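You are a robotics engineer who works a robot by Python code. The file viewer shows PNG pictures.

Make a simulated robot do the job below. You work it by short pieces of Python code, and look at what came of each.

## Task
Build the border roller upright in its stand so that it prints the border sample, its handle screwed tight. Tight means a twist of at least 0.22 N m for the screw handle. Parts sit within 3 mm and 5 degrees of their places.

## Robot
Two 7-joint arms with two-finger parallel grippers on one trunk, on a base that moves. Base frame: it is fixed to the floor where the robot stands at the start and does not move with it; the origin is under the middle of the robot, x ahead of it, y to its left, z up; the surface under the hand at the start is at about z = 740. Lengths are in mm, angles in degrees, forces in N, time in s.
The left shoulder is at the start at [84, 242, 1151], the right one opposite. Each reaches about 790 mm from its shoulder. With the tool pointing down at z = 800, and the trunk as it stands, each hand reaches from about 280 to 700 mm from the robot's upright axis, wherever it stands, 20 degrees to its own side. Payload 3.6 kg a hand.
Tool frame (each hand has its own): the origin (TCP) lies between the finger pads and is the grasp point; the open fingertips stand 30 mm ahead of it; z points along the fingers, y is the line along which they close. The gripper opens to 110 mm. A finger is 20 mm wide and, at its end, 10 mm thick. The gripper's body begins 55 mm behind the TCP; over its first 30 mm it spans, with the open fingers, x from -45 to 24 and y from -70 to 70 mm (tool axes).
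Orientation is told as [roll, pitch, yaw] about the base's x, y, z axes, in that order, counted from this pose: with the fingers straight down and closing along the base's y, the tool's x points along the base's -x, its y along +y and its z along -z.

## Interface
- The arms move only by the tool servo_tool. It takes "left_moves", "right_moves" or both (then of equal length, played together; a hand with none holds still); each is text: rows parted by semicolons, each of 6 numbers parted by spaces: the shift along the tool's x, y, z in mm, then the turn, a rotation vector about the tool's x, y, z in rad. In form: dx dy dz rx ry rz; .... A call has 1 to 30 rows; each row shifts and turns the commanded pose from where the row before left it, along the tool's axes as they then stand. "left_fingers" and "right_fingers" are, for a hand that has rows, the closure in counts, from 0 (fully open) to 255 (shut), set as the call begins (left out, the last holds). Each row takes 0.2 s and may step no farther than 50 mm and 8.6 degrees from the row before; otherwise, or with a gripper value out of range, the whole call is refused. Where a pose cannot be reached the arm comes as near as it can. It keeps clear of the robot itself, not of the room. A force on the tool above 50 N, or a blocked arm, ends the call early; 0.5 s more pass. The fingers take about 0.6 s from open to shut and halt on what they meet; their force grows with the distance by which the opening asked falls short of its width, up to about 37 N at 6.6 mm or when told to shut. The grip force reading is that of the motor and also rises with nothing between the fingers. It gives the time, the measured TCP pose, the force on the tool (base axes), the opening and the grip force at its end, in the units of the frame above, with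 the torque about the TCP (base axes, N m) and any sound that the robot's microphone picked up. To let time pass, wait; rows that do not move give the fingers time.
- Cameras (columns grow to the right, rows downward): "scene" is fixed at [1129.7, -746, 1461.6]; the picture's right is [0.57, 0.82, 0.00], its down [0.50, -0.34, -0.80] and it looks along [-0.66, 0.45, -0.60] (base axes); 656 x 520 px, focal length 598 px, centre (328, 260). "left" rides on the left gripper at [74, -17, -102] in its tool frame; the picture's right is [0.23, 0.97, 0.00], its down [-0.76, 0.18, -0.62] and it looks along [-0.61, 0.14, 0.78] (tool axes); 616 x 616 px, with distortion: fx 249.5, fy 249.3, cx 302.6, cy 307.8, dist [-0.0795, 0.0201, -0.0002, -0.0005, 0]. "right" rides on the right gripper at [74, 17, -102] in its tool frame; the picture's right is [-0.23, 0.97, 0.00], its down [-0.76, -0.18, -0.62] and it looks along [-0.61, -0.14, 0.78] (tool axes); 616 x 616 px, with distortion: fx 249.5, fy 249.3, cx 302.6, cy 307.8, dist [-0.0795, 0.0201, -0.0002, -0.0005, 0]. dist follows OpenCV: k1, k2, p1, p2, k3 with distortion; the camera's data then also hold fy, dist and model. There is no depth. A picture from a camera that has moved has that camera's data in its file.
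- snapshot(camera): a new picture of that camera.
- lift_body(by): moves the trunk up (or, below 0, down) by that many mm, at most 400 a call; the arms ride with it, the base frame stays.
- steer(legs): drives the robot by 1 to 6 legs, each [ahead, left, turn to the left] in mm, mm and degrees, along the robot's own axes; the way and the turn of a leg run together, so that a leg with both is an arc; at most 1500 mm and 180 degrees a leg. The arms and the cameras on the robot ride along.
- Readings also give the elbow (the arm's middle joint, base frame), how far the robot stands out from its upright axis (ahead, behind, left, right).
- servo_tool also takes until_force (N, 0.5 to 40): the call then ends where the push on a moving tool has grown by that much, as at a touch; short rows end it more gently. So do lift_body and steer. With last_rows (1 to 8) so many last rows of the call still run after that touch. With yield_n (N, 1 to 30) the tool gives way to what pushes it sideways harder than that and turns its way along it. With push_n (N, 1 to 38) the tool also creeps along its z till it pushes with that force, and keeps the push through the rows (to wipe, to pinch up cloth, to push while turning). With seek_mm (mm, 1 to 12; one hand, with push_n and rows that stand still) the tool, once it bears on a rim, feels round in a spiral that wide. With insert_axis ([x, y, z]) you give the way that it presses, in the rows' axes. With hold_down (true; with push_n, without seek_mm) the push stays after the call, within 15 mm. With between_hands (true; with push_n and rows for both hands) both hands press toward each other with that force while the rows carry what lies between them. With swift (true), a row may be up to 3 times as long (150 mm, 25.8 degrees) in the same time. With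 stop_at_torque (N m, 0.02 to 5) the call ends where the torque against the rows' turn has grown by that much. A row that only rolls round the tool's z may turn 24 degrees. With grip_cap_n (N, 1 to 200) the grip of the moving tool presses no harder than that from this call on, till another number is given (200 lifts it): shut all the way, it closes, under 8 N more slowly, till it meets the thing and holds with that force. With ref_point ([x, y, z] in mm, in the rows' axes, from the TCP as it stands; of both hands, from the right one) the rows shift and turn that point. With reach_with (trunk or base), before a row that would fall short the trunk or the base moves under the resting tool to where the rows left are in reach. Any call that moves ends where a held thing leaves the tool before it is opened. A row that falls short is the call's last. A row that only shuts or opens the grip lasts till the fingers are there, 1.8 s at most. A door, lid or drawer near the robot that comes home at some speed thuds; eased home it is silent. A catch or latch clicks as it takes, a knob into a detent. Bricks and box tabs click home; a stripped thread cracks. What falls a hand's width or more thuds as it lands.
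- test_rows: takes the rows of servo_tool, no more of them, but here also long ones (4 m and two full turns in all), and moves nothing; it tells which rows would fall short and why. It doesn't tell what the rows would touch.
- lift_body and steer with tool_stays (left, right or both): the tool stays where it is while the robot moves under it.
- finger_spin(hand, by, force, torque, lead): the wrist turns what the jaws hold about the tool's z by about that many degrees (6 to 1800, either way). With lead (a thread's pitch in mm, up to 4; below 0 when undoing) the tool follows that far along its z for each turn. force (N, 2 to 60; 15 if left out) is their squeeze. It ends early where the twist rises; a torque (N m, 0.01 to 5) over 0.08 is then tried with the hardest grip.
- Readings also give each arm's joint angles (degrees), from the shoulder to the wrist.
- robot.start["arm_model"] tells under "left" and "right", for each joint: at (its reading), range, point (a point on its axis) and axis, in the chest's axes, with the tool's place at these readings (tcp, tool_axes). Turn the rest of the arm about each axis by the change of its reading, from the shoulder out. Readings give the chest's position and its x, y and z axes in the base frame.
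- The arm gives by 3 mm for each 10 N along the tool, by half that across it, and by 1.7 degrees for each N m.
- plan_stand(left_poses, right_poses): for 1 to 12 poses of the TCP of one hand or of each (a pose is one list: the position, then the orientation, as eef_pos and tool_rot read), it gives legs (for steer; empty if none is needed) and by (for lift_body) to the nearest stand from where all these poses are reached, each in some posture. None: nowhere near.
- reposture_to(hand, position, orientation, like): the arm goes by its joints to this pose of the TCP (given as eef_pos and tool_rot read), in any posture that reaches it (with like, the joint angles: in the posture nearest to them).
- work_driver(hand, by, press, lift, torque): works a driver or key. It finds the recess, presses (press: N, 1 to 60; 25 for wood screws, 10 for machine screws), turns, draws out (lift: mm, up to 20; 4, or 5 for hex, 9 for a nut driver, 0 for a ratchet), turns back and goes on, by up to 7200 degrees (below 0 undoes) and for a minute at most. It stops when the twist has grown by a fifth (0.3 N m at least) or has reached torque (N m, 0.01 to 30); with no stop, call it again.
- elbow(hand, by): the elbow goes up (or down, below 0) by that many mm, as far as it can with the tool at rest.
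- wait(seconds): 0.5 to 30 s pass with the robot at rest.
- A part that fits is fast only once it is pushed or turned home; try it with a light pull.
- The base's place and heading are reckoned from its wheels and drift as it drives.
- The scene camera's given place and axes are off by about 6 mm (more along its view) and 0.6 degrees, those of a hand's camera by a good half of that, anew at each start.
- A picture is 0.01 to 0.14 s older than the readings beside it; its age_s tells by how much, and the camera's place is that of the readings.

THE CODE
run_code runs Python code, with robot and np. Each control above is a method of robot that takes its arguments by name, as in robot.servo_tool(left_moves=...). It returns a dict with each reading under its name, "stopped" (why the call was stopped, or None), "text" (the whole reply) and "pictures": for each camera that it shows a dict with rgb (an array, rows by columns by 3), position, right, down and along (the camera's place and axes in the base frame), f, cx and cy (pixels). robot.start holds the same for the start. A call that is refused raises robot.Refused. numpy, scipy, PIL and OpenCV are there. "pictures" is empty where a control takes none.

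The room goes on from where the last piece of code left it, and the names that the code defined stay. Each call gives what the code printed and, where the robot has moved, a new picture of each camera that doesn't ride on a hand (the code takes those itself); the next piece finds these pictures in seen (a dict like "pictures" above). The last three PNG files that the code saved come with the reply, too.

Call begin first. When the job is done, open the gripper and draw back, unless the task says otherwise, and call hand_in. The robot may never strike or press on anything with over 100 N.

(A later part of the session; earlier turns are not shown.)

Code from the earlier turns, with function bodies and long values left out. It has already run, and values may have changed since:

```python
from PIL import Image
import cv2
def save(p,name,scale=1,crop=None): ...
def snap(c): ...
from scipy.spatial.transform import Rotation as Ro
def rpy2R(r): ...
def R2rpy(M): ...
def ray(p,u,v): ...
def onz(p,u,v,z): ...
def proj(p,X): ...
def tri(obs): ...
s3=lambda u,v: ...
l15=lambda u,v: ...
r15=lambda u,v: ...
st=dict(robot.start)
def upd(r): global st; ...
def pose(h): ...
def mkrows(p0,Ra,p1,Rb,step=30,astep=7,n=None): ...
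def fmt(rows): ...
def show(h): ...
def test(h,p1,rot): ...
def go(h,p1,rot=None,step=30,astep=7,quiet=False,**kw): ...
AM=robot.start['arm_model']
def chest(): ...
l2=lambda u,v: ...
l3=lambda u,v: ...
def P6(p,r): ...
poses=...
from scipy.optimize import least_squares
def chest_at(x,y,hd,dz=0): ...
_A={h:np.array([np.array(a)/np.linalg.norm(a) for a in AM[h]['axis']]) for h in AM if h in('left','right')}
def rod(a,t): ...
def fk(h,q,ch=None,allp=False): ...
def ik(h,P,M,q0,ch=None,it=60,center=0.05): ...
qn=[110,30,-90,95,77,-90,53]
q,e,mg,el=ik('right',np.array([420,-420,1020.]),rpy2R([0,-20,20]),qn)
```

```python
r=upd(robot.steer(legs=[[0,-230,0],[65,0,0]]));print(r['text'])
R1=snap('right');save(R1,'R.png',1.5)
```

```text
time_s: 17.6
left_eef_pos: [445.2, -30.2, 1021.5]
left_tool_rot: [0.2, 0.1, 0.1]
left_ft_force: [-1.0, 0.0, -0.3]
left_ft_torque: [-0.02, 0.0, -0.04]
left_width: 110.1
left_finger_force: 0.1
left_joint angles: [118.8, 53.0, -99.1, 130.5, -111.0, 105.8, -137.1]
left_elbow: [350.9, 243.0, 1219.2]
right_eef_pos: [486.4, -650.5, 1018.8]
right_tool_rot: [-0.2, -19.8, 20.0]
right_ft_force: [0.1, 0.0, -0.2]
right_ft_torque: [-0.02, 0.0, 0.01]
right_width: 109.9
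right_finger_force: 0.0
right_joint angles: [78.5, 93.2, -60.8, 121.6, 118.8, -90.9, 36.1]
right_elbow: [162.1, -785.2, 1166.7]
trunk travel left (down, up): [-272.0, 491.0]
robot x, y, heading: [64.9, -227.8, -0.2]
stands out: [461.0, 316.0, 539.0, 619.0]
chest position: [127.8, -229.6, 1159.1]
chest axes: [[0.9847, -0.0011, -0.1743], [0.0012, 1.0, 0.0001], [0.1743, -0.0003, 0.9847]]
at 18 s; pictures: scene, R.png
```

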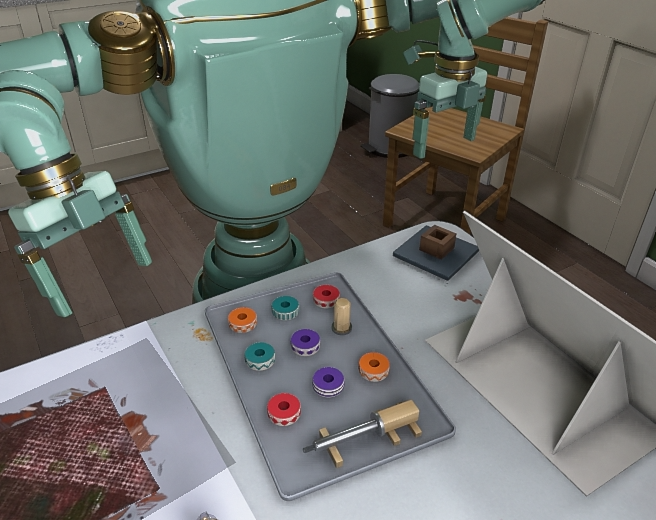

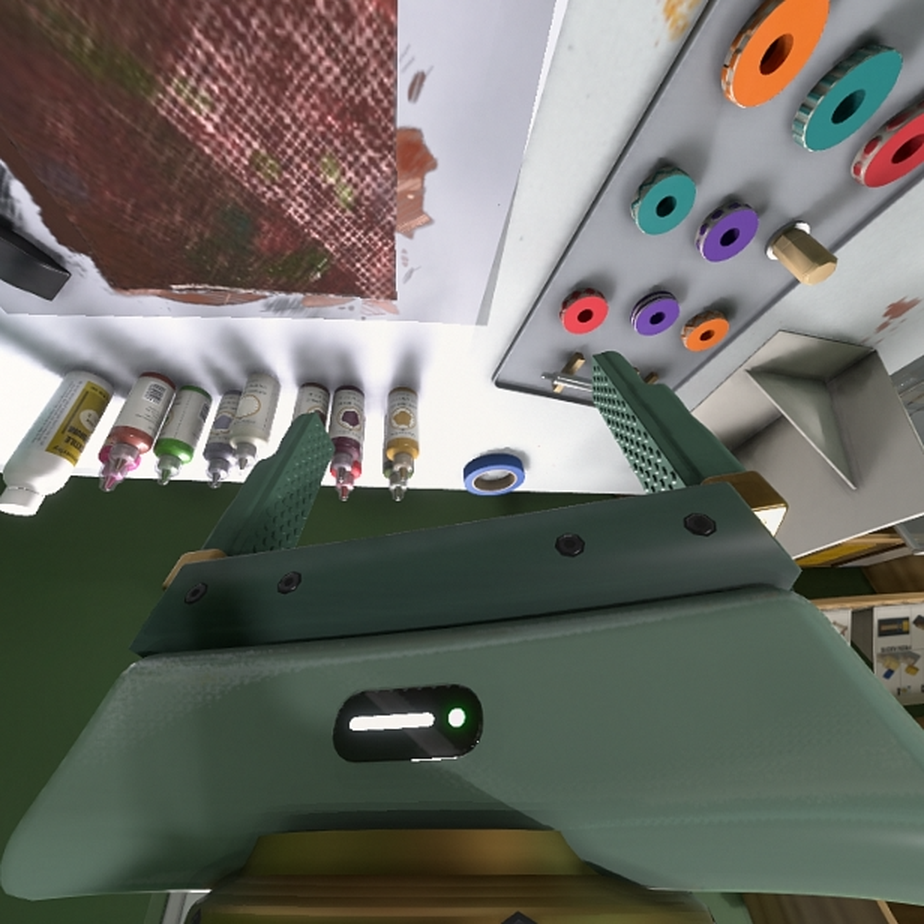

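```python
print('bottles',onz(*(R1,400/1.5,390/1.5),740),onz(*(R1,345/1.5,390/1.5),740),'tape',onz(R1,495/1.5,465/1.5,740))
V=[]
def view(h='right'):
    r=robot.snapshot(camera=h);p=r['pictures'][h]
    if h+'_eef_pos' in r: upd(r)
    p['P'],p['M']=pose(h);p['q']=list(st[h+'_joint angles']);p['ch']=chest();p['w']=st[h+'_width']
    return p
for P,rot in [([540,-420,930],[0,-25,15]),([560,-400,880],[0,-25,-15]),([560,-370,880],[0,-25,50]),([640,-410,880],[0,-25,15])]:
    go('right',P,rot);V.append(view());print(st['right_joint angles'],st['right_elbow'])
def mosaic(ps,name,sc=1):
    n=len(ps);c=2 if n>1 else 1;r_=(n+c-1)//c;w=int(616*sc);h=int(400*sc)
    im=Image.new('RGB',(w*c,h*r_))
    for i,p in enumerate(ps): im.paste(Image.fromarray(p['rgb'][:400]).resize((w,h),Image.LANCZOS),((i%c)*w,(i//c)*h))
    im.save(name)
mosaic(V,'M.png',1.3)
```

```text
bottles [ 754.79 -665.97  740.  ] [ 757.93 -737.84  740.  ] tape [ 942.49 -492.88  740.  ]
right t=19.8 pos [538.3, -418.2, 929.0] rot [0.1, -25.1, 14.8] F [0.5, -0.2, 0.1] T [0.0, -0.01, 0.0] w 109.9 gf 0.1 stopped None
[75.4, 52.6, -72.6, 127.4, 86.4, -99.6, 87.6] [343.6, -700.2, 1074.5]
right t=21.2 pos [560.3, -401.4, 880.8] rot [0.0, -25.0, -15.1] F [0.1, 0.2, 0.7] T [0.03, 0.0, 0.0] w 109.9 gf 0.1 stopped None
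[74.9, 40.4, -79.9, 117.6, 82.2, -113.0, 125.9] [380.6, -651.2, 1048.7]
right t=23.5 pos [561.0, -368.6, 881.0] rot [-0.2, -25.1, 50.7] F [0.0, -0.2, -0.1] T [0.03, 0.04, 0.0] w 109.9 gf 0.1 stopped None
[70.9, 46.1, -73.1, 113.8, 87.1, -81.8, 37.9] [358.5, -678.7, 1045.8]
right t=25.2 pos [640.2, -411.5, 880.5] rot [0.2, -24.9, 14.6] F [0.4, 0.3, 0.6] T [0.0, 0.03, 0.0] w 109.9 gf 0.0 stopped None
[73.9, 41.0, -73.0, 100.5, 79.8, -88.1, 69.2] [378.9, -657.4, 1051.0]
at 25 s; pictures: scene, M.png
```

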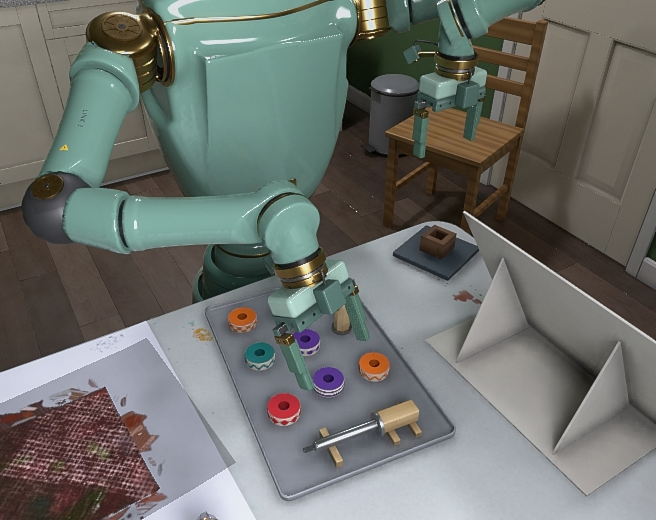

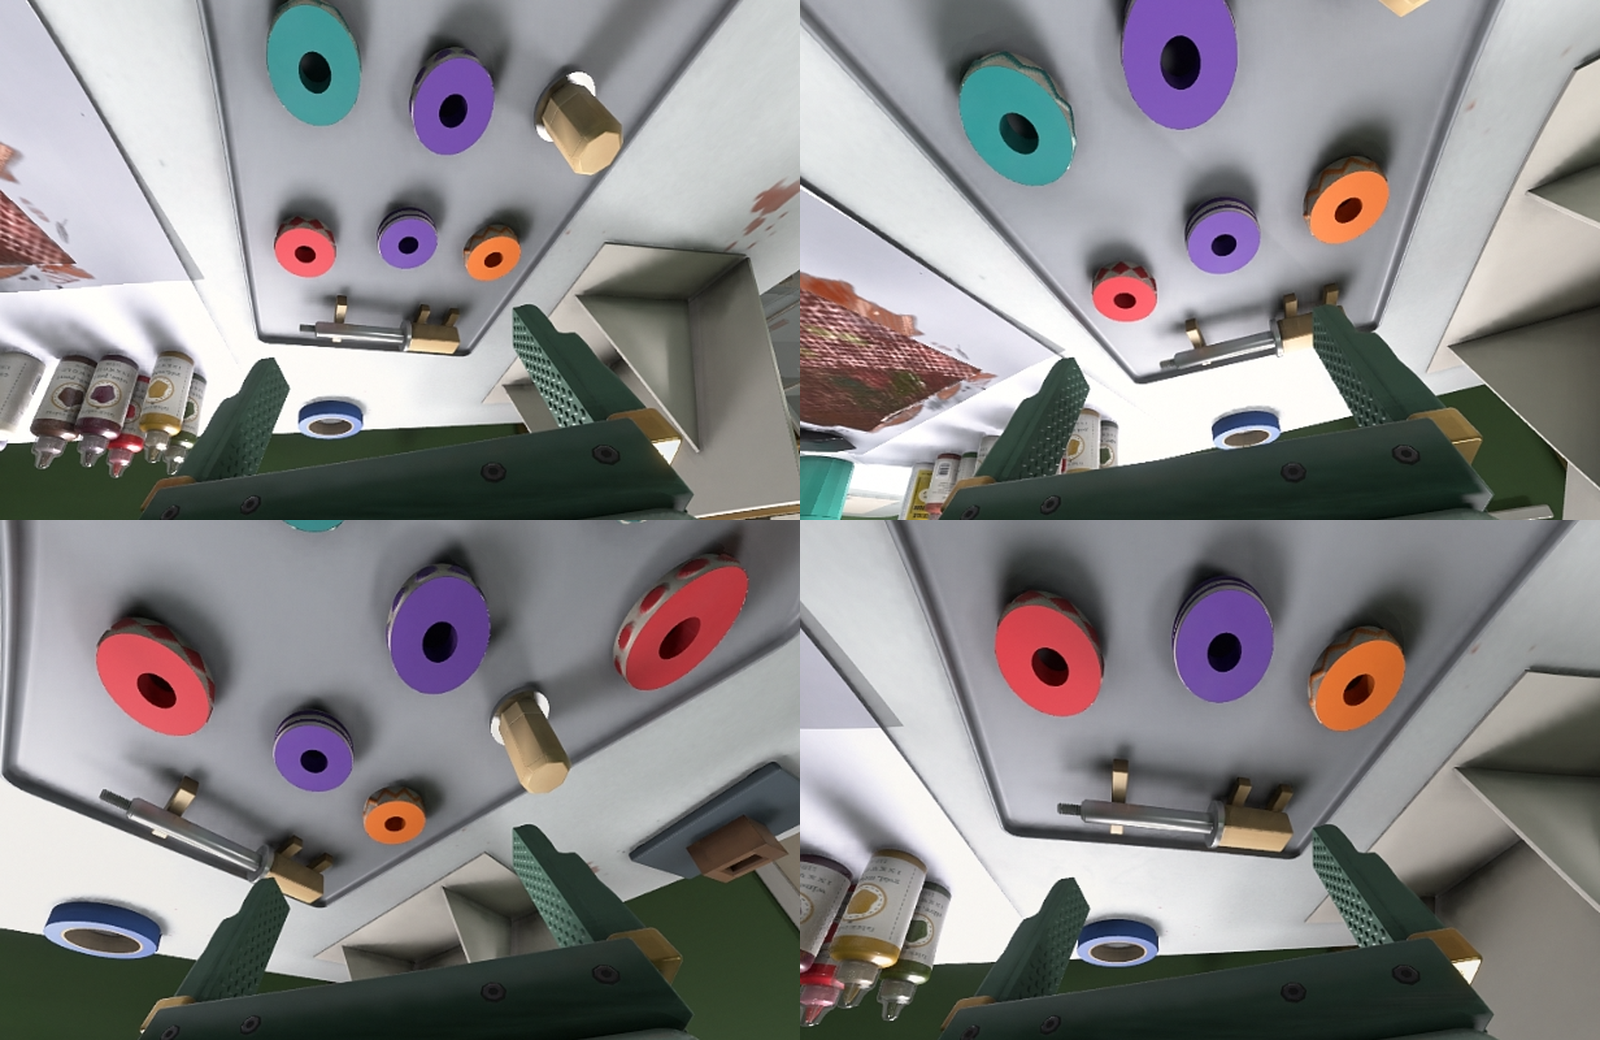

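```python
for P,rot in [([690,-440,870],[0,-15,50]),([690,-450,860],[0,-15,79]),([600,-440,900],[0,-5,79]),([500,-400,900],[0,0,40]),([470,-380,880],[0,-5,0]),([440,-380,880],[0,-20,20])]:
    go('right',P,rot);V.append(view());print(st['right_joint angles'],st['right_elbow'])
mosaic(V[4:],'M.png',1.2)
```

```text
right t=26.8 pos [688.0, -439.1, 867.2] rot [-0.1, -14.7, 50.2] F [0.1, 0.2, -1.0] T [0.03, -0.01, -0.03] w 109.9 gf 0.0 stopped None
[77.4, 33.5, -69.8, 72.6, 100.8, -91.4, 12.0] [403.8, -622.2, 1057.6]
right t=28.3 pos [691.2, -451.8, 861.1] rot [-0.1, -15.2, 78.8] F [0.6, -0.1, 0.2] T [0.05, 0.0, -0.01] w 109.9 gf 0.0 stopped None
[76.7, 30.4, -65.5, 61.8, 108.6, -97.7, -23.0] [410.5, -607.8, 1053.0]
right t=30.1 pos [599.3, -438.0, 902.9] rot [0.2, -5.1, 78.7] F [0.3, -0.4, 0.4] T [0.0, -0.01, -0.01] w 109.9 gf 0.1 stopped None
[82.0, 41.5, -75.5, 93.7, 113.7, -107.6, 5.7] [390.8, -657.8, 1083.2]
right t=31.8 pos [499.8, -400.9, 899.6] rot [-0.4, 0.1, 40.0] F [0.2, 0.0, 0.0] T [0.0, 0.02, 0.0] w 109.9 gf 0.1 stopped None
[88.3, 43.6, -88.4, 116.4, 113.3, -107.1, 66.9] [386.7, -665.7, 1104.2]
right t=33.6 pos [470.2, -380.4, 879.5] rot [0.3, -4.9, 0.2] F [-0.2, 0.1, -0.6] T [0.0, 0.0, 0.02] w 109.9 gf 0.1 stopped None
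[88.5, 42.6, -94.7, 124.9, 102.1, -101.0, 114.8] [390.6, -663.6, 1102.4]
right t=35.5 pos [438.2, -381.4, 879.2] rot [-0.2, -19.9, 19.9] F [-1.1, 0.2, -0.9] T [0.01, 0.02, 0.03] w 109.9 gf 0.1 stopped None
[80.0, 49.4, -93.4, 139.8, 78.6, -98.7, 103.1] [357.7, -691.5, 1077.6]
at 36 s; pictures: scene, M.png
```

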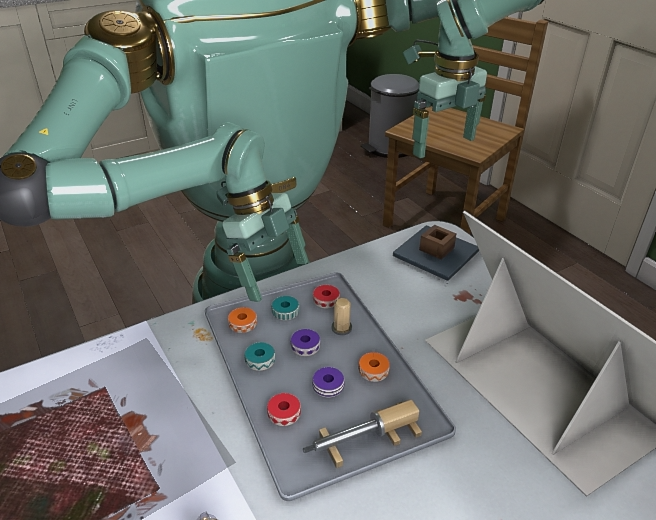

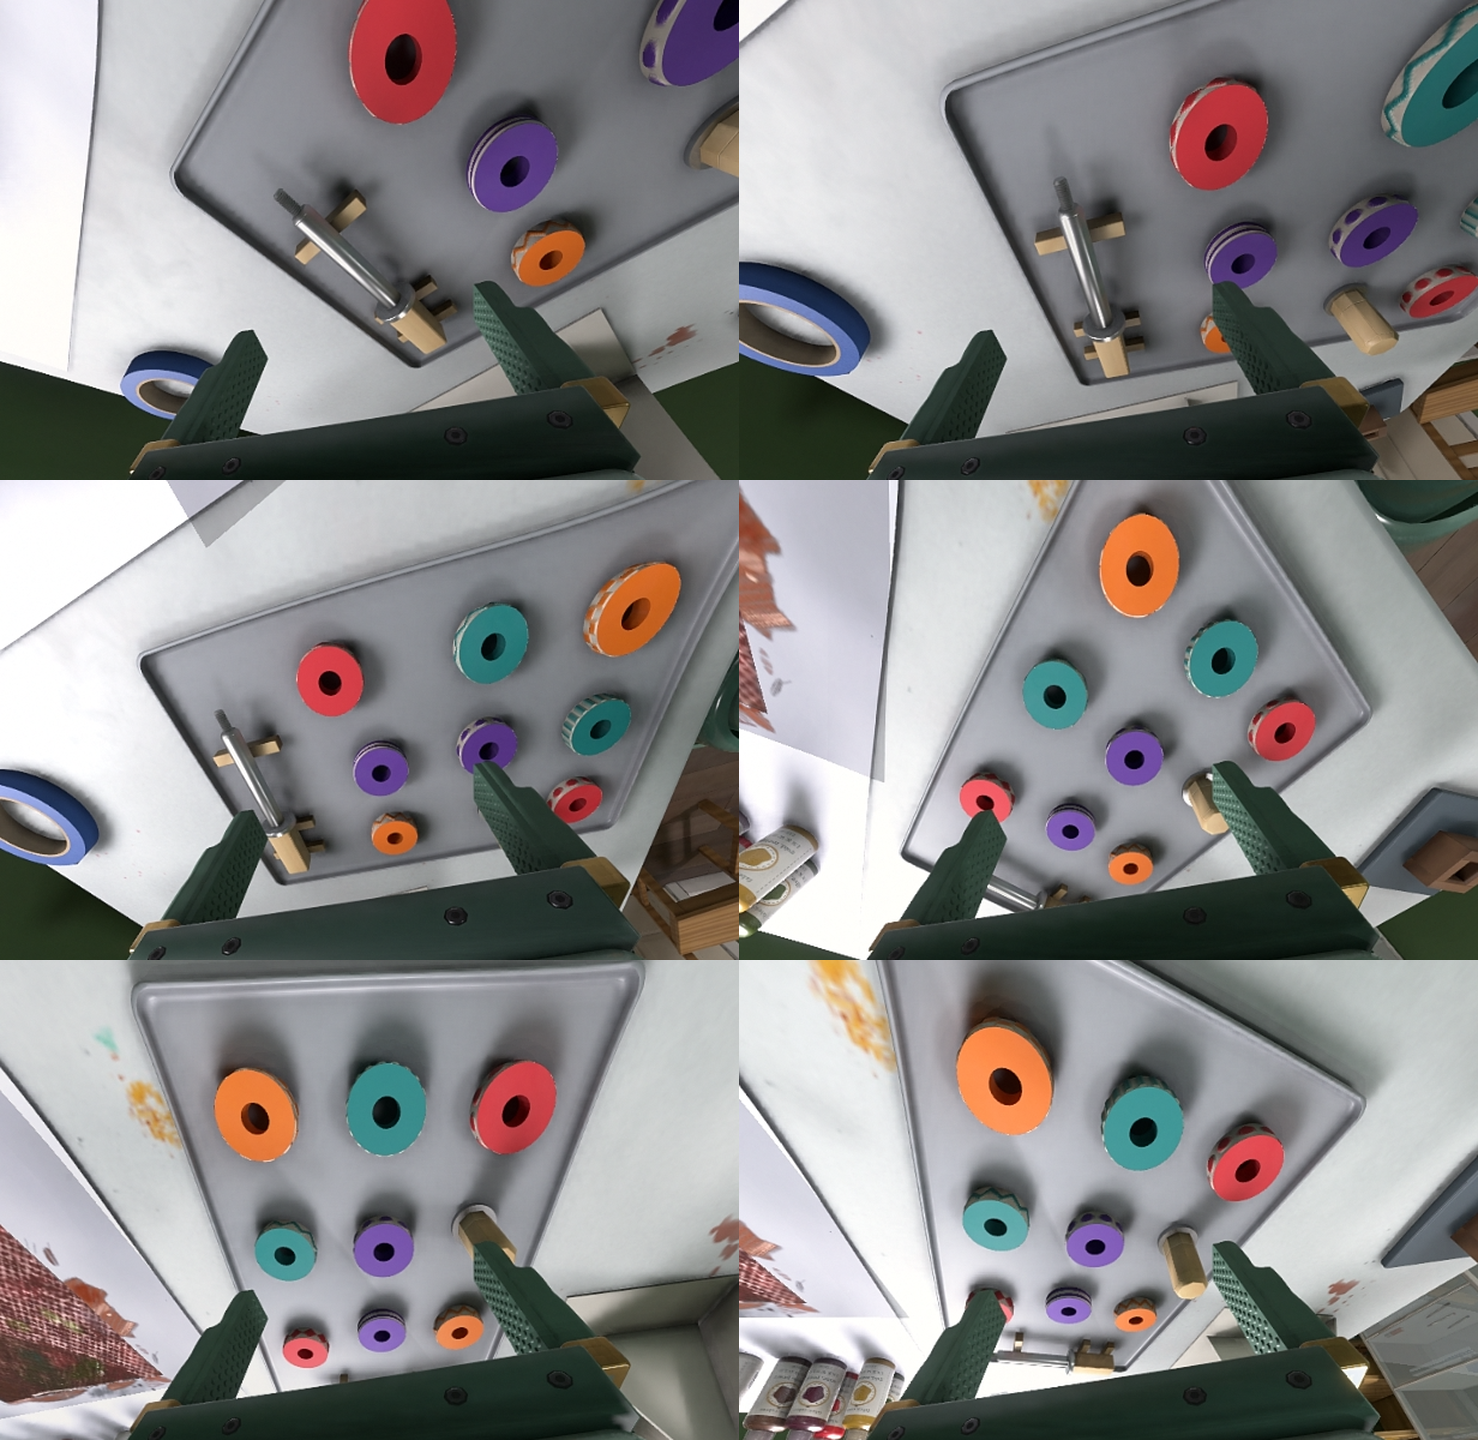

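```python
for p in V[:10]:
    Cm=np.array([p['right'],p['down'],p['along']]).T
    print(p['M'].T@(p['position']-p['P']),(p['M'].T@Cm)[:,2]*100,(p['M'].T@Cm)[:,0]*100,fk('right',p['q'],p['ch'])[0]-p['P'])
from scipy import ndimage as ndi
W0=dict(o_check=[403,-432],t_bars=[418,-353],r_dots=[434,-277],t_zig=[498,-450],p_dots=[514,-371],r_dia=[616,-477],p_lines=[608,-392],o_zig=[630,-313])
def rect(p,c,z,half=35,res=0.25):
    g=np.arange(-half,half+1e-6,res);X,Y=np.meshgrid(g,g)
    uv=proj(p,np.stack([c[0]+X.ravel(),c[1]+Y.ravel(),np.full(X.size,z)],1)).reshape(len(g),len(g),2).astype(np.float32)
    return cv2.remap(p['rgb'],uv[...,0],uv[...,1],cv2.INTER_CUBIC),g,uv
rows=[]
for p in V:
    rows.append(np.hstack([rect(p,c,756,35,0.5)[0] for c in W0.values()]))
Image.fromarray(np.vstack(rows)).save('M.png')
```

```text
[  73.08   16.86 -100.79] [-60.63 -14.06  78.28] [-22.68  97.4   -0.06] [-0.82 -0.75 -0.19]
[  71.83   17.45 -101.69] [-60.61 -14.    78.29] [-22.74  97.38  -0.19] [-0.5  -0.62  0.95]
[  73.09   17.   -101.11] [-60.69 -14.15  78.21] [-22.95  97.34  -0.19] [-1.13 -0.05  0.59]
[  73.68   18.34 -101.28] [-60.6  -14.13  78.28] [-22.67  97.4    0.02] [-0.75 -0.12  0.44]
[  74.32   17.16 -101.41] [-60.8  -14.1   78.13] [-22.64  97.4   -0.03] [-1.27 -0.3   1.1 ]
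[  73.84   18.21 -100.61] [-60.75 -14.03  78.19] [-22.63  97.41  -0.11] [-1.31 -0.26  0.51]
[  74.02   17.9  -100.22] [-60.73 -13.94  78.22] [-22.57  97.43  -0.16] [ 0.13 -0.28  1.44]
[  72.2    16.91 -101.09] [-60.8  -13.96  78.15] [-22.6   97.42  -0.17] [ 1.98 -0.47  1.36]
[  74.84   18.82 -100.26] [-60.84 -14.24  78.08] [-22.74  97.37   0.03] [-0.41  0.07  1.07]
[ 71.83  16.86 -99.23] [-60.61 -14.22  78.26] [-22.79  97.37   0.05] [1.72 1.48 0.25]
at 36 s; pictures: M.png
```

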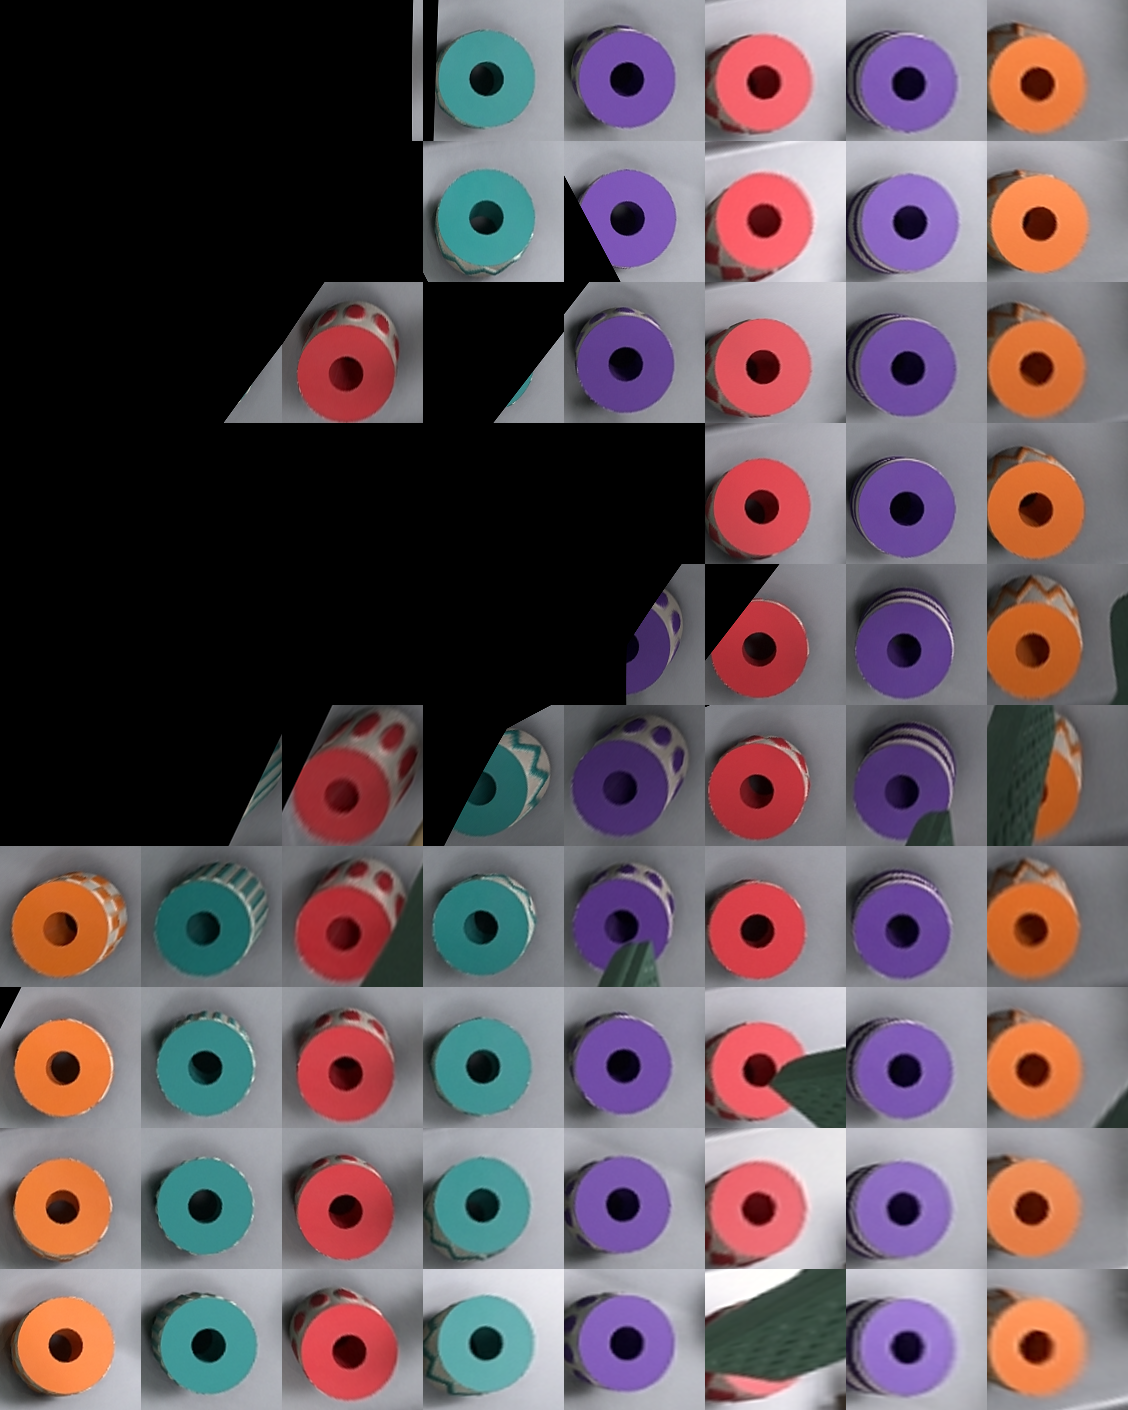

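```python
def fitcirc(pts,it=6):
    w=np.ones(len(pts),bool)
    for k in range(it):
        A=np.c_[2*pts[w],np.ones(w.sum())];b=(pts[w]**2).sum(1)
        s=np.linalg.lstsq(A,b,rcond=None)[0];c=s[:2];r=np.sqrt(s[2]+c@c)
        d=np.linalg.norm(pts-c,axis=1)-r;w=np.abs(d)<max(0.2,2*np.median(np.abs(d))*1.2)
    return c,r,w.mean(),d[w].std()
def ring(p,c,z,r0,dr=2.0,n=72,angs=None):
    # edge points of a circle about c in plane z
    a=np.linspace(0,2*np.pi,n,endpoint=False) if angs is None else np.radians(angs);rr=np.arange(r0-dr,r0+dr,0.05)
    X=c[0]+np.outer(np.cos(a),rr);Y=c[1]+np.outer(np.sin(a),rr)
    uv=proj(p,np.stack([X.ravel(),Y.ravel(),np.full(X.size,z)],1)).reshape(len(a),len(rr),2)
    if uv.min()<1 or uv.max()>614: return None
    im=p['rgb'].astype(float)
    pr=np.stack([ndi.map_coordinates(im[...,k],[uv[...,1],uv[...,0]],order=1) for k in range(3)],-1)
    g=np.linalg.norm(ndi.gaussian_filter1d(pr,7,axis=1,order=1,mode='nearest'),axis=2)
    i=g.argmax(1)
    return np.stack([X[np.arange(len(a)),i],Y[np.arange(len(a)),i]],1)
def findwheel(p,c,z):
    im,g,uv=rect(p,c,z,14,0.25)
    if uv.min()<1 or uv.max()>614: return None
    v=im.max(2).astype(float);v=ndi.gaussian_filter(v,2)
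    # dark disc r=8.5 within bright ring
    k=np.hypot(*np.meshgrid(np.arange(-44,45)*.25,np.arange(-44,45)*.25));ker=(k>9)*(k<11)/((k>9)*(k<11)).sum()-(k<8)/(k<8).sum()
    s=cv2.filter2D(v,-1,ker,borderType=cv2.BORDER_REPLICATE);j,i=np.unravel_index(s.argmax(),s.shape)
    c=np.array([c[0]+g[i],c[1]+g[j]])
    for k in range(2):
        pts=ring(p,c,z,8.5,1.8)
        if pts is None: return None
        c,r,fr,sd=fitcirc(pts)
    pts=ring(p,c,z,24,1.8)
    if pts is None: return None
    c2,r2,fr2,sd2=fitcirc(pts)
    return c,r,sd,c2,r2,sd2
names=list(W0);obs=[]
for i,p in enumerate(V):
    for j,n in enumerate(names):
        f=findwheel(p,np.array(W0[n])+[-4,5],756)
        if f is None: continue
        ok=f[2]<0.25 and f[5]<0.35 and np.linalg.norm(f[0]-f[3])<0.7
        print(i,n,f[0],round(f[1],2),round(f[2],2),f[3]-f[0],round(f[4],2),round(f[5],2),ok)
        if ok: obs.append((i,j,proj(p,np.r_[f[0],756])[0]))
```

```text
0 p_dots [ 510.29 -366.49] 8.52 0.09 [0.12 0.11] 24.12 0.11 True
0 r_dia [ 610.22 -471.04] 8.41 0.13 [-0.01  0.03] 24.07 0.12 True
0 p_lines [ 604.15 -385.36] 8.36 0.12 [0.32 0.1 ] 24.06 0.23 True
0 o_zig [ 620.14 -306.11] 8.39 0.15 [-0.08  0.02] 24.27 0.18 True
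1 t_zig [ 494.46 -446.93] 8.56 0.06 [-0.   -0.09] 24.22 0.13 True
1 r_dia [ 610.41 -472.25] 8.45 0.11 [ 0.15 -0.08] 24.17 0.18 True
1 p_lines [ 604.81 -386.45] 8.47 0.09 [ 0.19 -0.03] 24.19 0.1 True
1 o_zig [ 621.11 -306.77] 8.55 0.1 [-0.07  0.06] 24.24 0.09 True
2 r_dots [ 430.74 -266.28] 8.62 0.07 [ 0.09 -0.01] 24.34 0.11 True
2 p_dots [ 509.64 -365.09] 8.57 0.05 [-0.03  0.01] 24.27 0.17 True
2 r_dia [ 609.81 -469.74] 8.5 0.07 [ 0.08 -0.02] 24.11 0.09 True
2 p_lines [ 603.77 -384.11] 8.43 0.1 [0.14 0.1 ] 24.06 0.14 True
2 o_zig [ 619.6  -304.97] 8.41 0.14 [-0.12  0.21] 24.22 0.2 True
3 r_dia [ 609.2  -470.25] 8.55 0.06 [0.09 0.01] 24.2 0.09 True
3 p_lines [ 603.24 -384.34] 8.55 0.06 [-0.65  0.08] 24.63 0.24 True
3 o_zig [ 619.16 -304.79] 8.56 0.09 [-0.06  0.02] 24.24 0.12 True
4 p_lines [ 601.77 -383.96] 8.55 0.08 [-0.17 -0.16] 24.29 0.13 True
4 o_zig [ 617.54 -304.91] 8.52 0.1 [-0.1  -0.07] 24.11 0.11 True
5 p_dots [ 506.76 -364.75] 8.51 0.14 [0.09 0.04] 24.08 0.14 True
5 r_dia [ 606.62 -468.96] 8.51 0.06 [0.05 0.01] 24.06 0.09 True
5 p_lines [ 600.64 -383.68] 8.45 0.09 [ 0.01 -0.31] 24.09 0.2 True
5 o_zig [ 616.9  -305.14] 8.7 0.82 [0.17 0.13] 23.95 0.68 False
6 o_check [ 397.93 -425.72] 8.53 0.08 [-0.01 -0.02] 24.08 0.1 True
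6 t_bars [ 413.86 -346.96] 8.46 0.15 [-0.12 -0.21] 23.95 0.17 True
6 r_dots [ 429.46 -268.52] 8.43 0.17 [-0.03 -0.03] 23.88 0.27 True
6 t_zig [ 491.7  -444.48] 8.49 0.1 [-0.08 -0.09] 24.0 0.16 True
6 p_dots [ 507.46 -365.84] 8.38 0.16 [-0.09 -0.25] 24.06 0.23 True
6 r_dia [ 606.99 -469.66] 8.39 0.1 [-0.12  0.02] 24.0 0.16 True
6 p_lines [ 601.   -384.59] 8.35 0.13 [-0.6  -0.66] 24.27 0.42 False
6 o_zig [ 616.67 -306.22] 8.39 0.18 [-0.2  -0.01] 24.01 0.16 True
7 o_check [ 399.17 -426.63] 8.5 0.07 [ 0.39 -0.28] 24.4 0.35 True
7 t_bars [ 414.86 -347.78] 8.49 0.09 [-0.11  0.07] 24.07 0.13 True
7 r_dots [ 430.55 -268.83] 8.52 0.12 [ 0.03 -0.1 ] 24.05 0.15 True
7 t_zig [ 492.87 -445.43] 8.47 0.09 [-0.01  0.11] 24.15 0.13 True
7 p_dots [ 508.53 -366.72] 8.43 0.14 [-0.03  0.19] 24.02 0.22 True
7 r_dia [ 608.08 -470.64] 8.29 0.15 [-0.08  0.05] 23.94 0.24 True
7 p_lines [ 602.16 -385.39] 8.32 0.18 [-0.8  -0.19] 24.62 0.24 False
7 o_zig [ 617.89 -306.57] 8.44 0.13 [-0.11 -0.03] 24.2 0.18 True
8 o_check [ 399.09 -427.76] 8.46 0.06 [ 0.02 -0.02] 23.99 0.12 True
8 t_bars [ 414.86 -349.03] 8.48 0.08 [-0.13  0.03] 23.97 0.15 True
8 r_dots [ 430.56 -270.33] 8.45 0.08 [-0.06  0.01] 23.96 0.13 True
8 t_zig [ 492.44 -446.52] 8.41 0.09 [ 0.11 -0.  ] 23.98 0.17 True
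8 p_dots [ 508.21 -367.83] 8.36 0.12 [-0.04 -0.05] 23.99 0.21 True
8 r_dia [ 607.58 -471.82] 8.28 0.17 [-0.2   0.09] 23.96 0.22 True
8 p_lines [ 601.58 -386.7 ] 8.22 0.13 [0.16 0.04] 23.96 0.22 True
8 o_zig [ 617.16 -307.94] 8.34 0.18 [-0.13 -0.05] 24.01 0.18 True
9 o_check [ 400.65 -429.01] 8.52 0.05 [0.04 0.04] 24.1 0.08 True
9 t_bars [ 416.59 -349.94] 8.51 0.09 [0.04 0.11] 24.12 0.13 True
9 r_dots [ 432.47 -270.72] 8.5 0.1 [ 0.08 -0.12] 24.08 0.12 True
9 t_zig [ 494.28 -447.96] 8.37 0.1 [0.1  0.04] 24.11 0.15 True
9 p_dots [ 510.21 -369.01] 8.39 0.13 [-0.01  0.08] 24.04 0.18 True
9 r_dia [ 597.8  -466.03] 8.58 0.92 [-0.03 -1.05] 24.08 0.63 False
9 p_lines [ 603.54 -387.95] 8.16 0.26 [0.2  0.05] 23.89 0.37 False
9 o_zig [ 619.6  -309.01] 8.37 0.29 [ 0.26 -0.1 ] 24.17 0.27 False
at 36 s; pictures: none, as the robot has not moved
```

```python
def corr(p,x):
    Cm=np.array([p['right'],p['down'],p['along']]).T
    q=dict(p);C2=Cm@Ro.from_rotvec(x[3:6]).as_matrix()
    q['position']=np.array(p['position'])+Cm@x[:3];q['right'],q['down'],q['along']=C2.T
    return q
def res(x):
    ps=[corr(p,x[:6]) for p in V];W=x[6:22].reshape(8,2);z=x[22]
    return np.concatenate([proj(ps[i],np.r_[W[j],z])[0]-uv for i,j,uv in obs])
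x0=np.r_[np.zeros(6),np.array(list(W0.values())).ravel(),756]
s=least_squares(res,x0,x_scale=np.r_[1,1,1,.005,.005,.005,np.ones(17)],loss='soft_l1',f_scale=0.3)
print(s.x[:3],np.degrees(s.x[3:6]),s.x[22],np.sqrt((s.fun**2).mean()))
cov=np.linalg.inv(s.jac.T@s.jac)*(s.fun**2).mean();print(np.sqrt(np.diag(cov))[[0,1,2,22]])
for (i,j,uv),r_ in zip(obs,s.fun.reshape(-1,2)): print(i,j,r_,end=' | ')
CAL={'right':s.x[:6].copy(),'left':np.zeros(6)};WP={n:s.x[6+2*j:8+2*j].copy() for j,n in enumerate(names)};ZW=s.x[22];print();print(WP)
```

```text
[-0.24  2.29 -3.52] [ 0.01  0.11 -0.11] 761.3107980529467 0.7055909271306163
[0.97 1.27 0.83 1.18]
0 4 [-0.1  -0.06] | 0 5 [ 0.34 -0.2 ] | 0 6 [ 0.06 -0.05] | 0 7 [ 0.15 -0.12] | 1 3 [-0.47 -0.19] | 1 5 [-0.42 -0.17] | 1 6 [-0.89 -0.34] | 1 7 [-1.05 -0.7 ] | 2 2 [-0.08 -0.81] | 2 4 [ 0.46 -0.9 ] | 2 5 [ 0.62 -0.8 ] | 2 6 [ 0.52 -0.51] | 2 7 [ 0.69 -0.19] | 3 5 [-0.41  0.34] | 3 6 [-1.16  0.36] | 3 7 [-1.13  0.23] | 4 6 [0.14 0.02] | 4 7 [0.15 0.22] | 5 4 [-0.25  0.44] | 5 5 [-0.05  0.81] | 5 6 [-0.11  0.56] | 6 0 [ 0.03 -0.09] | 6 1 [ 0.12 -0.13] | 6 2 [-0.09  0.21] | 6 3 [-0.19  0.02] | 6 4 [-0.16 -0.08] | 6 5 [-0.24 -0.09] | 6 7 [-0.08  0.43] | 7 0 [-0.14 -1.15] | 7 1 [-0.26 -0.8 ] | 7 2 [-0.33 -0.6 ] | 7 3 [-0.27 -0.51] | 7 4 [-0.39 -0.43] | 7 5 [-0.35 -0.31] | 7 7 [-0.14 -0.17] | 8 0 [0.05 0.12] | 8 1 [0.09 0.23] | 8 2 [0.27 0.36] | 8 3 [0.28 0.65] | 8 4 [0.01 0.67] | 8 5 [0.25 0.49] | 8 6 [0.2  0.56] | 8 7 [0.36 0.64] | 9 0 [3.17 0.12] | 9 1 [2.54 0.09] | 9 2 [1.98 0.08] | 9 3 [2.44 0.51] | 9 4 [1.86 0.37] | 
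{'o_check': array([ 398.46, -427.5 ]), 't_bars': array([ 414.01, -349.12]), 'r_dots': array([ 429.53, -270.63]), 't_zig': array([ 491.99, -445.92]), 'p_dots': array([ 507.46, -367.73]), 'r_dia': array([ 606.78, -470.77]), 'p_lines': array([ 600.66, -386.07]), 'o_zig': array([ 616.17, -307.32])}
at 36 s; pictures: none, as the robot has not moved
```

```python
nv=len(V)
def res2(x):
    ps=[corr(corr(p,x[:6]),x[23+6*i:29+6*i]) for i,p in enumerate(V)];W=x[6:22].reshape(8,2);z=x[22]
    r=np.concatenate([proj(ps[i],np.r_[W[j],z])[0]-uv for i,j,uv in obs])/0.12
    return np.r_[r,x[:3]/2.5,x[3:6]/np.radians(0.3),(x[23:].reshape(-1,6)/np.r_[[0.7]*3,[np.radians(0.1)]*3]).ravel()]
s2=least_squares(res2,np.r_[s.x,np.zeros(6*nv)],x_scale='jac')
print(s2.x[:3],np.degrees(s2.x[3:6]),s2.x[22],np.sqrt((s2.fun[:2*len(obs)]**2).mean())*0.12)
cov=np.linalg.inv(s2.jac.T@s2.jac);print(np.sqrt(np.diag(cov))[[0,1,2,22]],np.degrees(np.sqrt(np.diag(cov))[3:6]))
D=s2.x[23:].reshape(-1,6);print(np.c_[D[:,:3],np.degrees(D[:,3:])])
CAL['right']=s2.x[:6].copy();WP={n:s2.x[6+2*j:8+2*j].copy() for j,n in enumerate(names)};ZW=s2.x[22];print(WP)
VC=[corr(corr(p,s2.x[:6]),D[i]) for i,p in enumerate(V)]
for p,c in zip(V,VC):
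    Pf,Mf=fk('right',p['q'],p['ch'])
    print(p['M'].T@(c['position']-p['P']),Mf.T@(c['position']-Pf))
def crop(p,box,sc,grid=20):
    from PIL import ImageDraw
    im=Image.fromarray(p['rgb']).crop(box).resize(((box[2]-box[0])*sc,(box[3]-box[1])*sc),Image.BICUBIC)
    return im
a=crop(V[3],(180,170,400,280),6);a.save('A.png')
b=crop(V[5],(220,130,360,330),6);b.save('B.png')
c=crop(V[4],(210,140,390,310),6);c.save('C.png')
```

```text
[-0.27  0.65 -2.64] [-0.16  0.17 -0.26] 760.0992282435583 0.04443668016411777
[0.71 1.19 0.95 1.65] [0.06 0.11 0.09]
[[ 0.04 -0.45  0.04  0.02  0.01  0.03]
 [-0.44 -0.56  0.17  0.01 -0.   -0.08]
 [ 0.56 -0.65 -0.48 -0.02 -0.05 -0.04]
 [-0.43 -0.2   0.22 -0.   -0.01 -0.  ]
 [ 0.29  0.22  0.02 -0.01 -0.02  0.04]
 [-0.19  0.63  0.04 -0.03  0.01  0.03]
 [-0.29  0.14 -0.41 -0.04 -0.04  0.02]
 [-0.36 -0.06 -0.04  0.04 -0.05 -0.  ]
 [-0.37  0.94  0.04  0.03  0.06  0.02]
 [ 1.19  0.05  0.19 -0.02  0.11 -0.04]]
{'o_check': array([ 399.15, -427.98]), 't_bars': array([ 414.4 , -349.56]), 'r_dots': array([ 429.54, -271.12]), 't_zig': array([ 492.34, -446.2 ]), 'p_dots': array([ 507.58, -367.78]), 'r_dia': array([ 607.16, -470.72]), 'p_lines': array([ 600.8 , -385.97]), 'o_zig': array([ 616.13, -307.49])}
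[  74.56   16.96 -102.95] [  73.61   17.43 -102.7 ]
[  73.42   17.08 -103.67] [  73.57   18.07 -102.61]
[  74.93   17.72 -103.54] [  74.42   16.67 -102.78]
[  74.97   17.92 -103.46] [  74.47   17.75 -102.76]
[  75.26   17.39 -104.  ] [  74.28   16.6  -102.84]
[  74.56   17.91 -103.44] [  74.17   16.85 -102.79]
[  75.4    17.64 -103.09] [  75.2    17.75 -101.7 ]
[  73.52   16.57 -103.55] [  74.78   18.12 -102.18]
[  75.36   18.29 -103.29] [  74.83   18.1  -102.34]
[  72.58   17.99 -101.58] [  74.67   17.07 -102.08]
at 36 s; pictures: A.png, B.png, C.png
```

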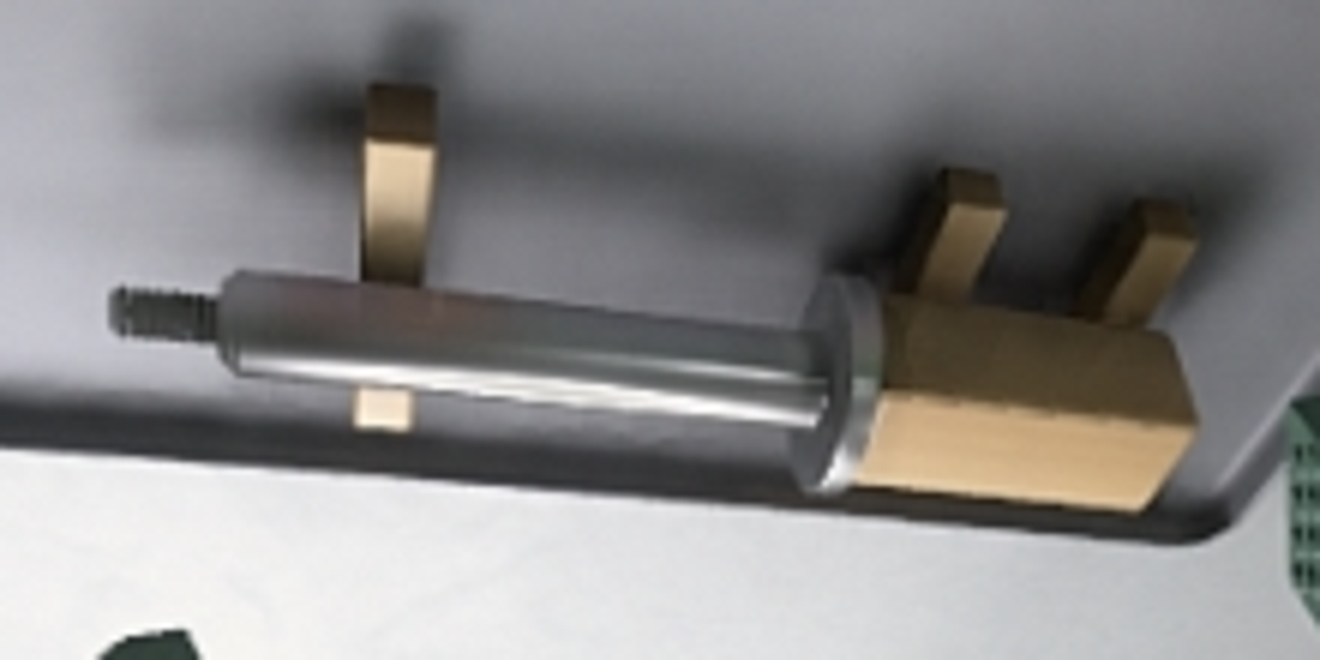

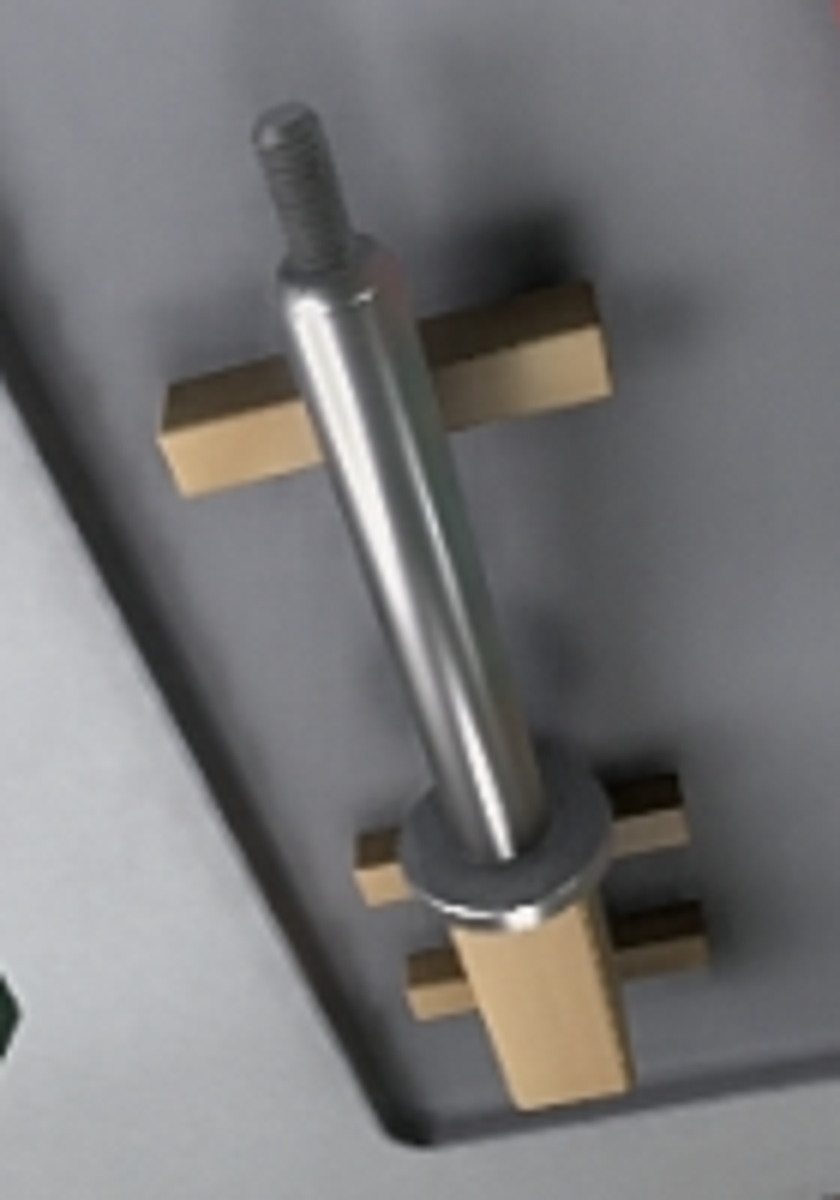

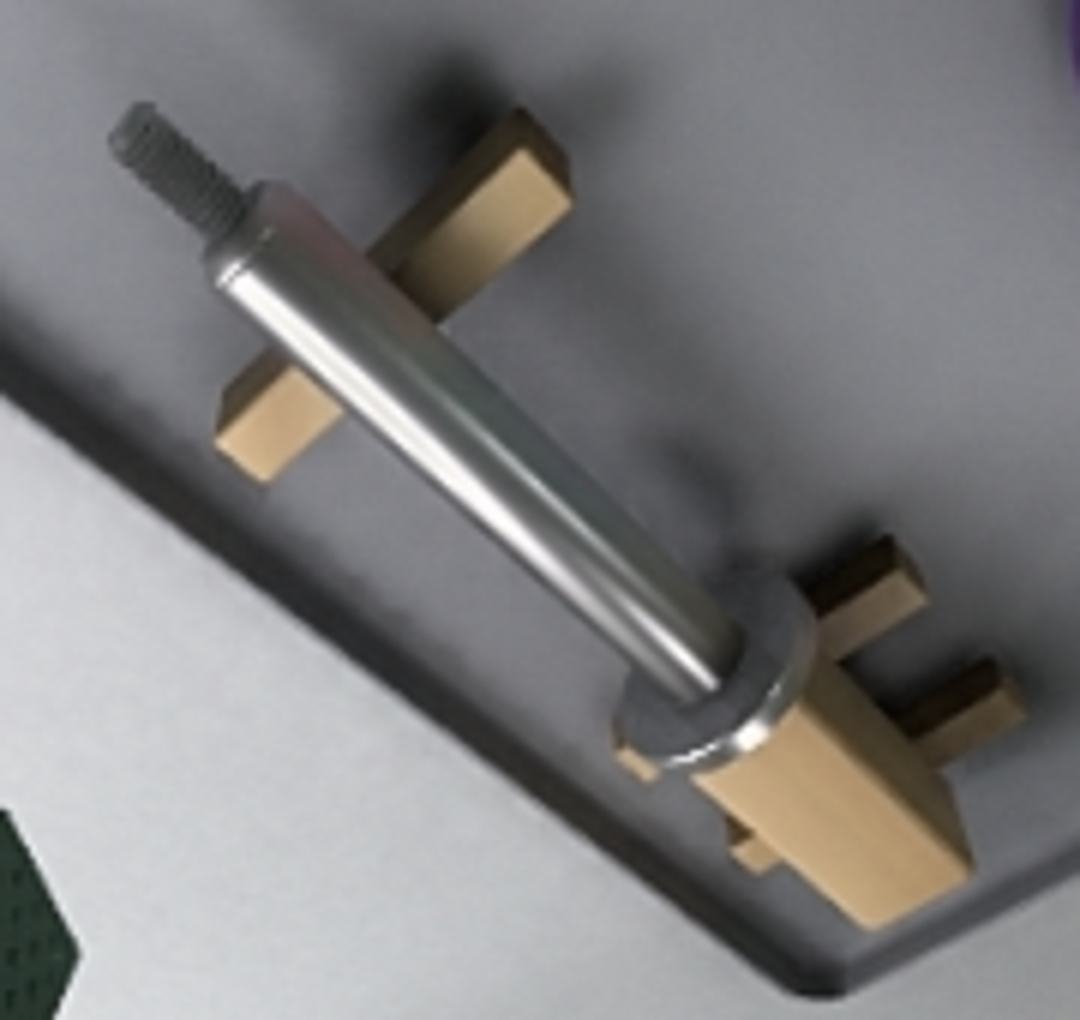

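```python
A_=lambda u,v:(VC[3],180+u/6-.5,170+v/6-.5)
B_=lambda u,v:(VC[5],220+u/6-.5,130+v/6-.5)
C_=lambda u,v:(VC[4],210+u/6-.5,140+v/6-.5)
for n,o in dict(tip=[A_(112,311),B_(284,128),C_(130,128)],
  rest_top_near_a=[A_(366,141),B_(603,326),C_(526,148)],rest_top_near_b=[A_(437,146),B_(612,392),C_(574,200)],
  rest_bot_near_a=[A_(369,84),B_(591,281),C_(520,108)],
  rest_top_far_a=[A_(355,429),B_(158,436),C_(216,442)],rest_top_far_b=[A_(411,432),B_(185,498),C_(267,484)],
  blk_near=[A_(1197,423),B_(631,1090),C_(973,871)],blk_far=[A_(1140,511),B_(521,1110),C_(871,931)],
  rest2=[A_(1006,208),B_(690,843),C_(929,598)],rest3=[A_(1198,239),B_(708,967),C_(1027,710)],
  flange=[A_(820,380),B_(505,832),C_(711,665)],shoulder=[A_(228,322),B_(336,272),C_(243,226)],
  ).items(): print(n,tri(o))
go('right',[450,-250,930],[0,-20,50])
go('left',[400,150,1020],[0,0,0])
VS=[]
for P,rot in [([440,-60,900],[0,-30,70]),([425,15,860],[0,-25,60]),([430,-40,870],[0,-50,107])]:
    test('right',P,rot)
```

```text
tip (array([ 691.97, -490.87,  765.97]), [[0.6, 0.5], [0.3, -0.8], [-0.2, -0.2]])
rest_top_near_a (array([ 669.81, -450.33,  757.49]), [[-0.0, -0.1], [-0.0, 0.3], [-0.1, -0.2]])
rest_top_near_b (array([ 671.98, -440.82,  756.03]), [[-0.3, -0.2], [-0.1, 0.1], [0.1, 0.3]])
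rest_bot_near_a (array([ 670.14, -450.25,  744.55]), [[0.1, 0.1], [-0.1, 0.1], [0.1, -0.3]])
rest_top_far_a (array([ 728.03, -461.59,  757.53]), [[-0.1, -0.3], [0.1, 0.3], [-0.2, 0.1]])
rest_top_far_b (array([ 730.04, -452.15,  757.12]), [[-0.1, -0.2], [0.0, 0.2], [-0.0, 0.1]])
blk_near (array([ 715.2 , -318.  ,  775.48]), [[0.1, 0.4], [0.0, -0.6], [0.2, 0.2]])
blk_far (array([ 736.44, -322.28,  776.5 ]), [[-0.0, -0.0], [0.0, -0.1], [0.0, 0.1]])
rest2 (array([ 688.95, -352.75,  752.39]), [[0.1, 0.2], [0.0, -0.4], [0.1, 0.2]])
rest3 (array([ 695.86, -318.24,  751.99]), [[0.0, 0.1], [0.3, -0.8], [-0.0, 0.8]])
flange (array([ 713.23, -381.8 ,  765.24]), [[0.3, 0.3], [0.2, -0.2], [-0.2, -0.2]])
shoulder (array([ 694.51, -474.62,  766.31]), [[0.1, 0.2], [0.1, -0.4], [0.1, 0.1]])
right t=37.0 pos [453.1, -248.2, 929.6] rot [0.0, -20.1, 50.3] F [-0.7, 0.3, -0.2] T [0.02, 0.02, 0.0] w 109.9 gf 0.1 stopped None
left t=39.1 pos [403.5, 130.3, 1020.4] rot [0.2, 0.0, 0.1] F [-0.1, -0.1, -0.3] T [-0.01, 0.02, -0.01] w 110.1 gf 0.1 stopped None
every row is in reach
every row is in reach
every row is in reach
at 39 s; pictures: scene
```

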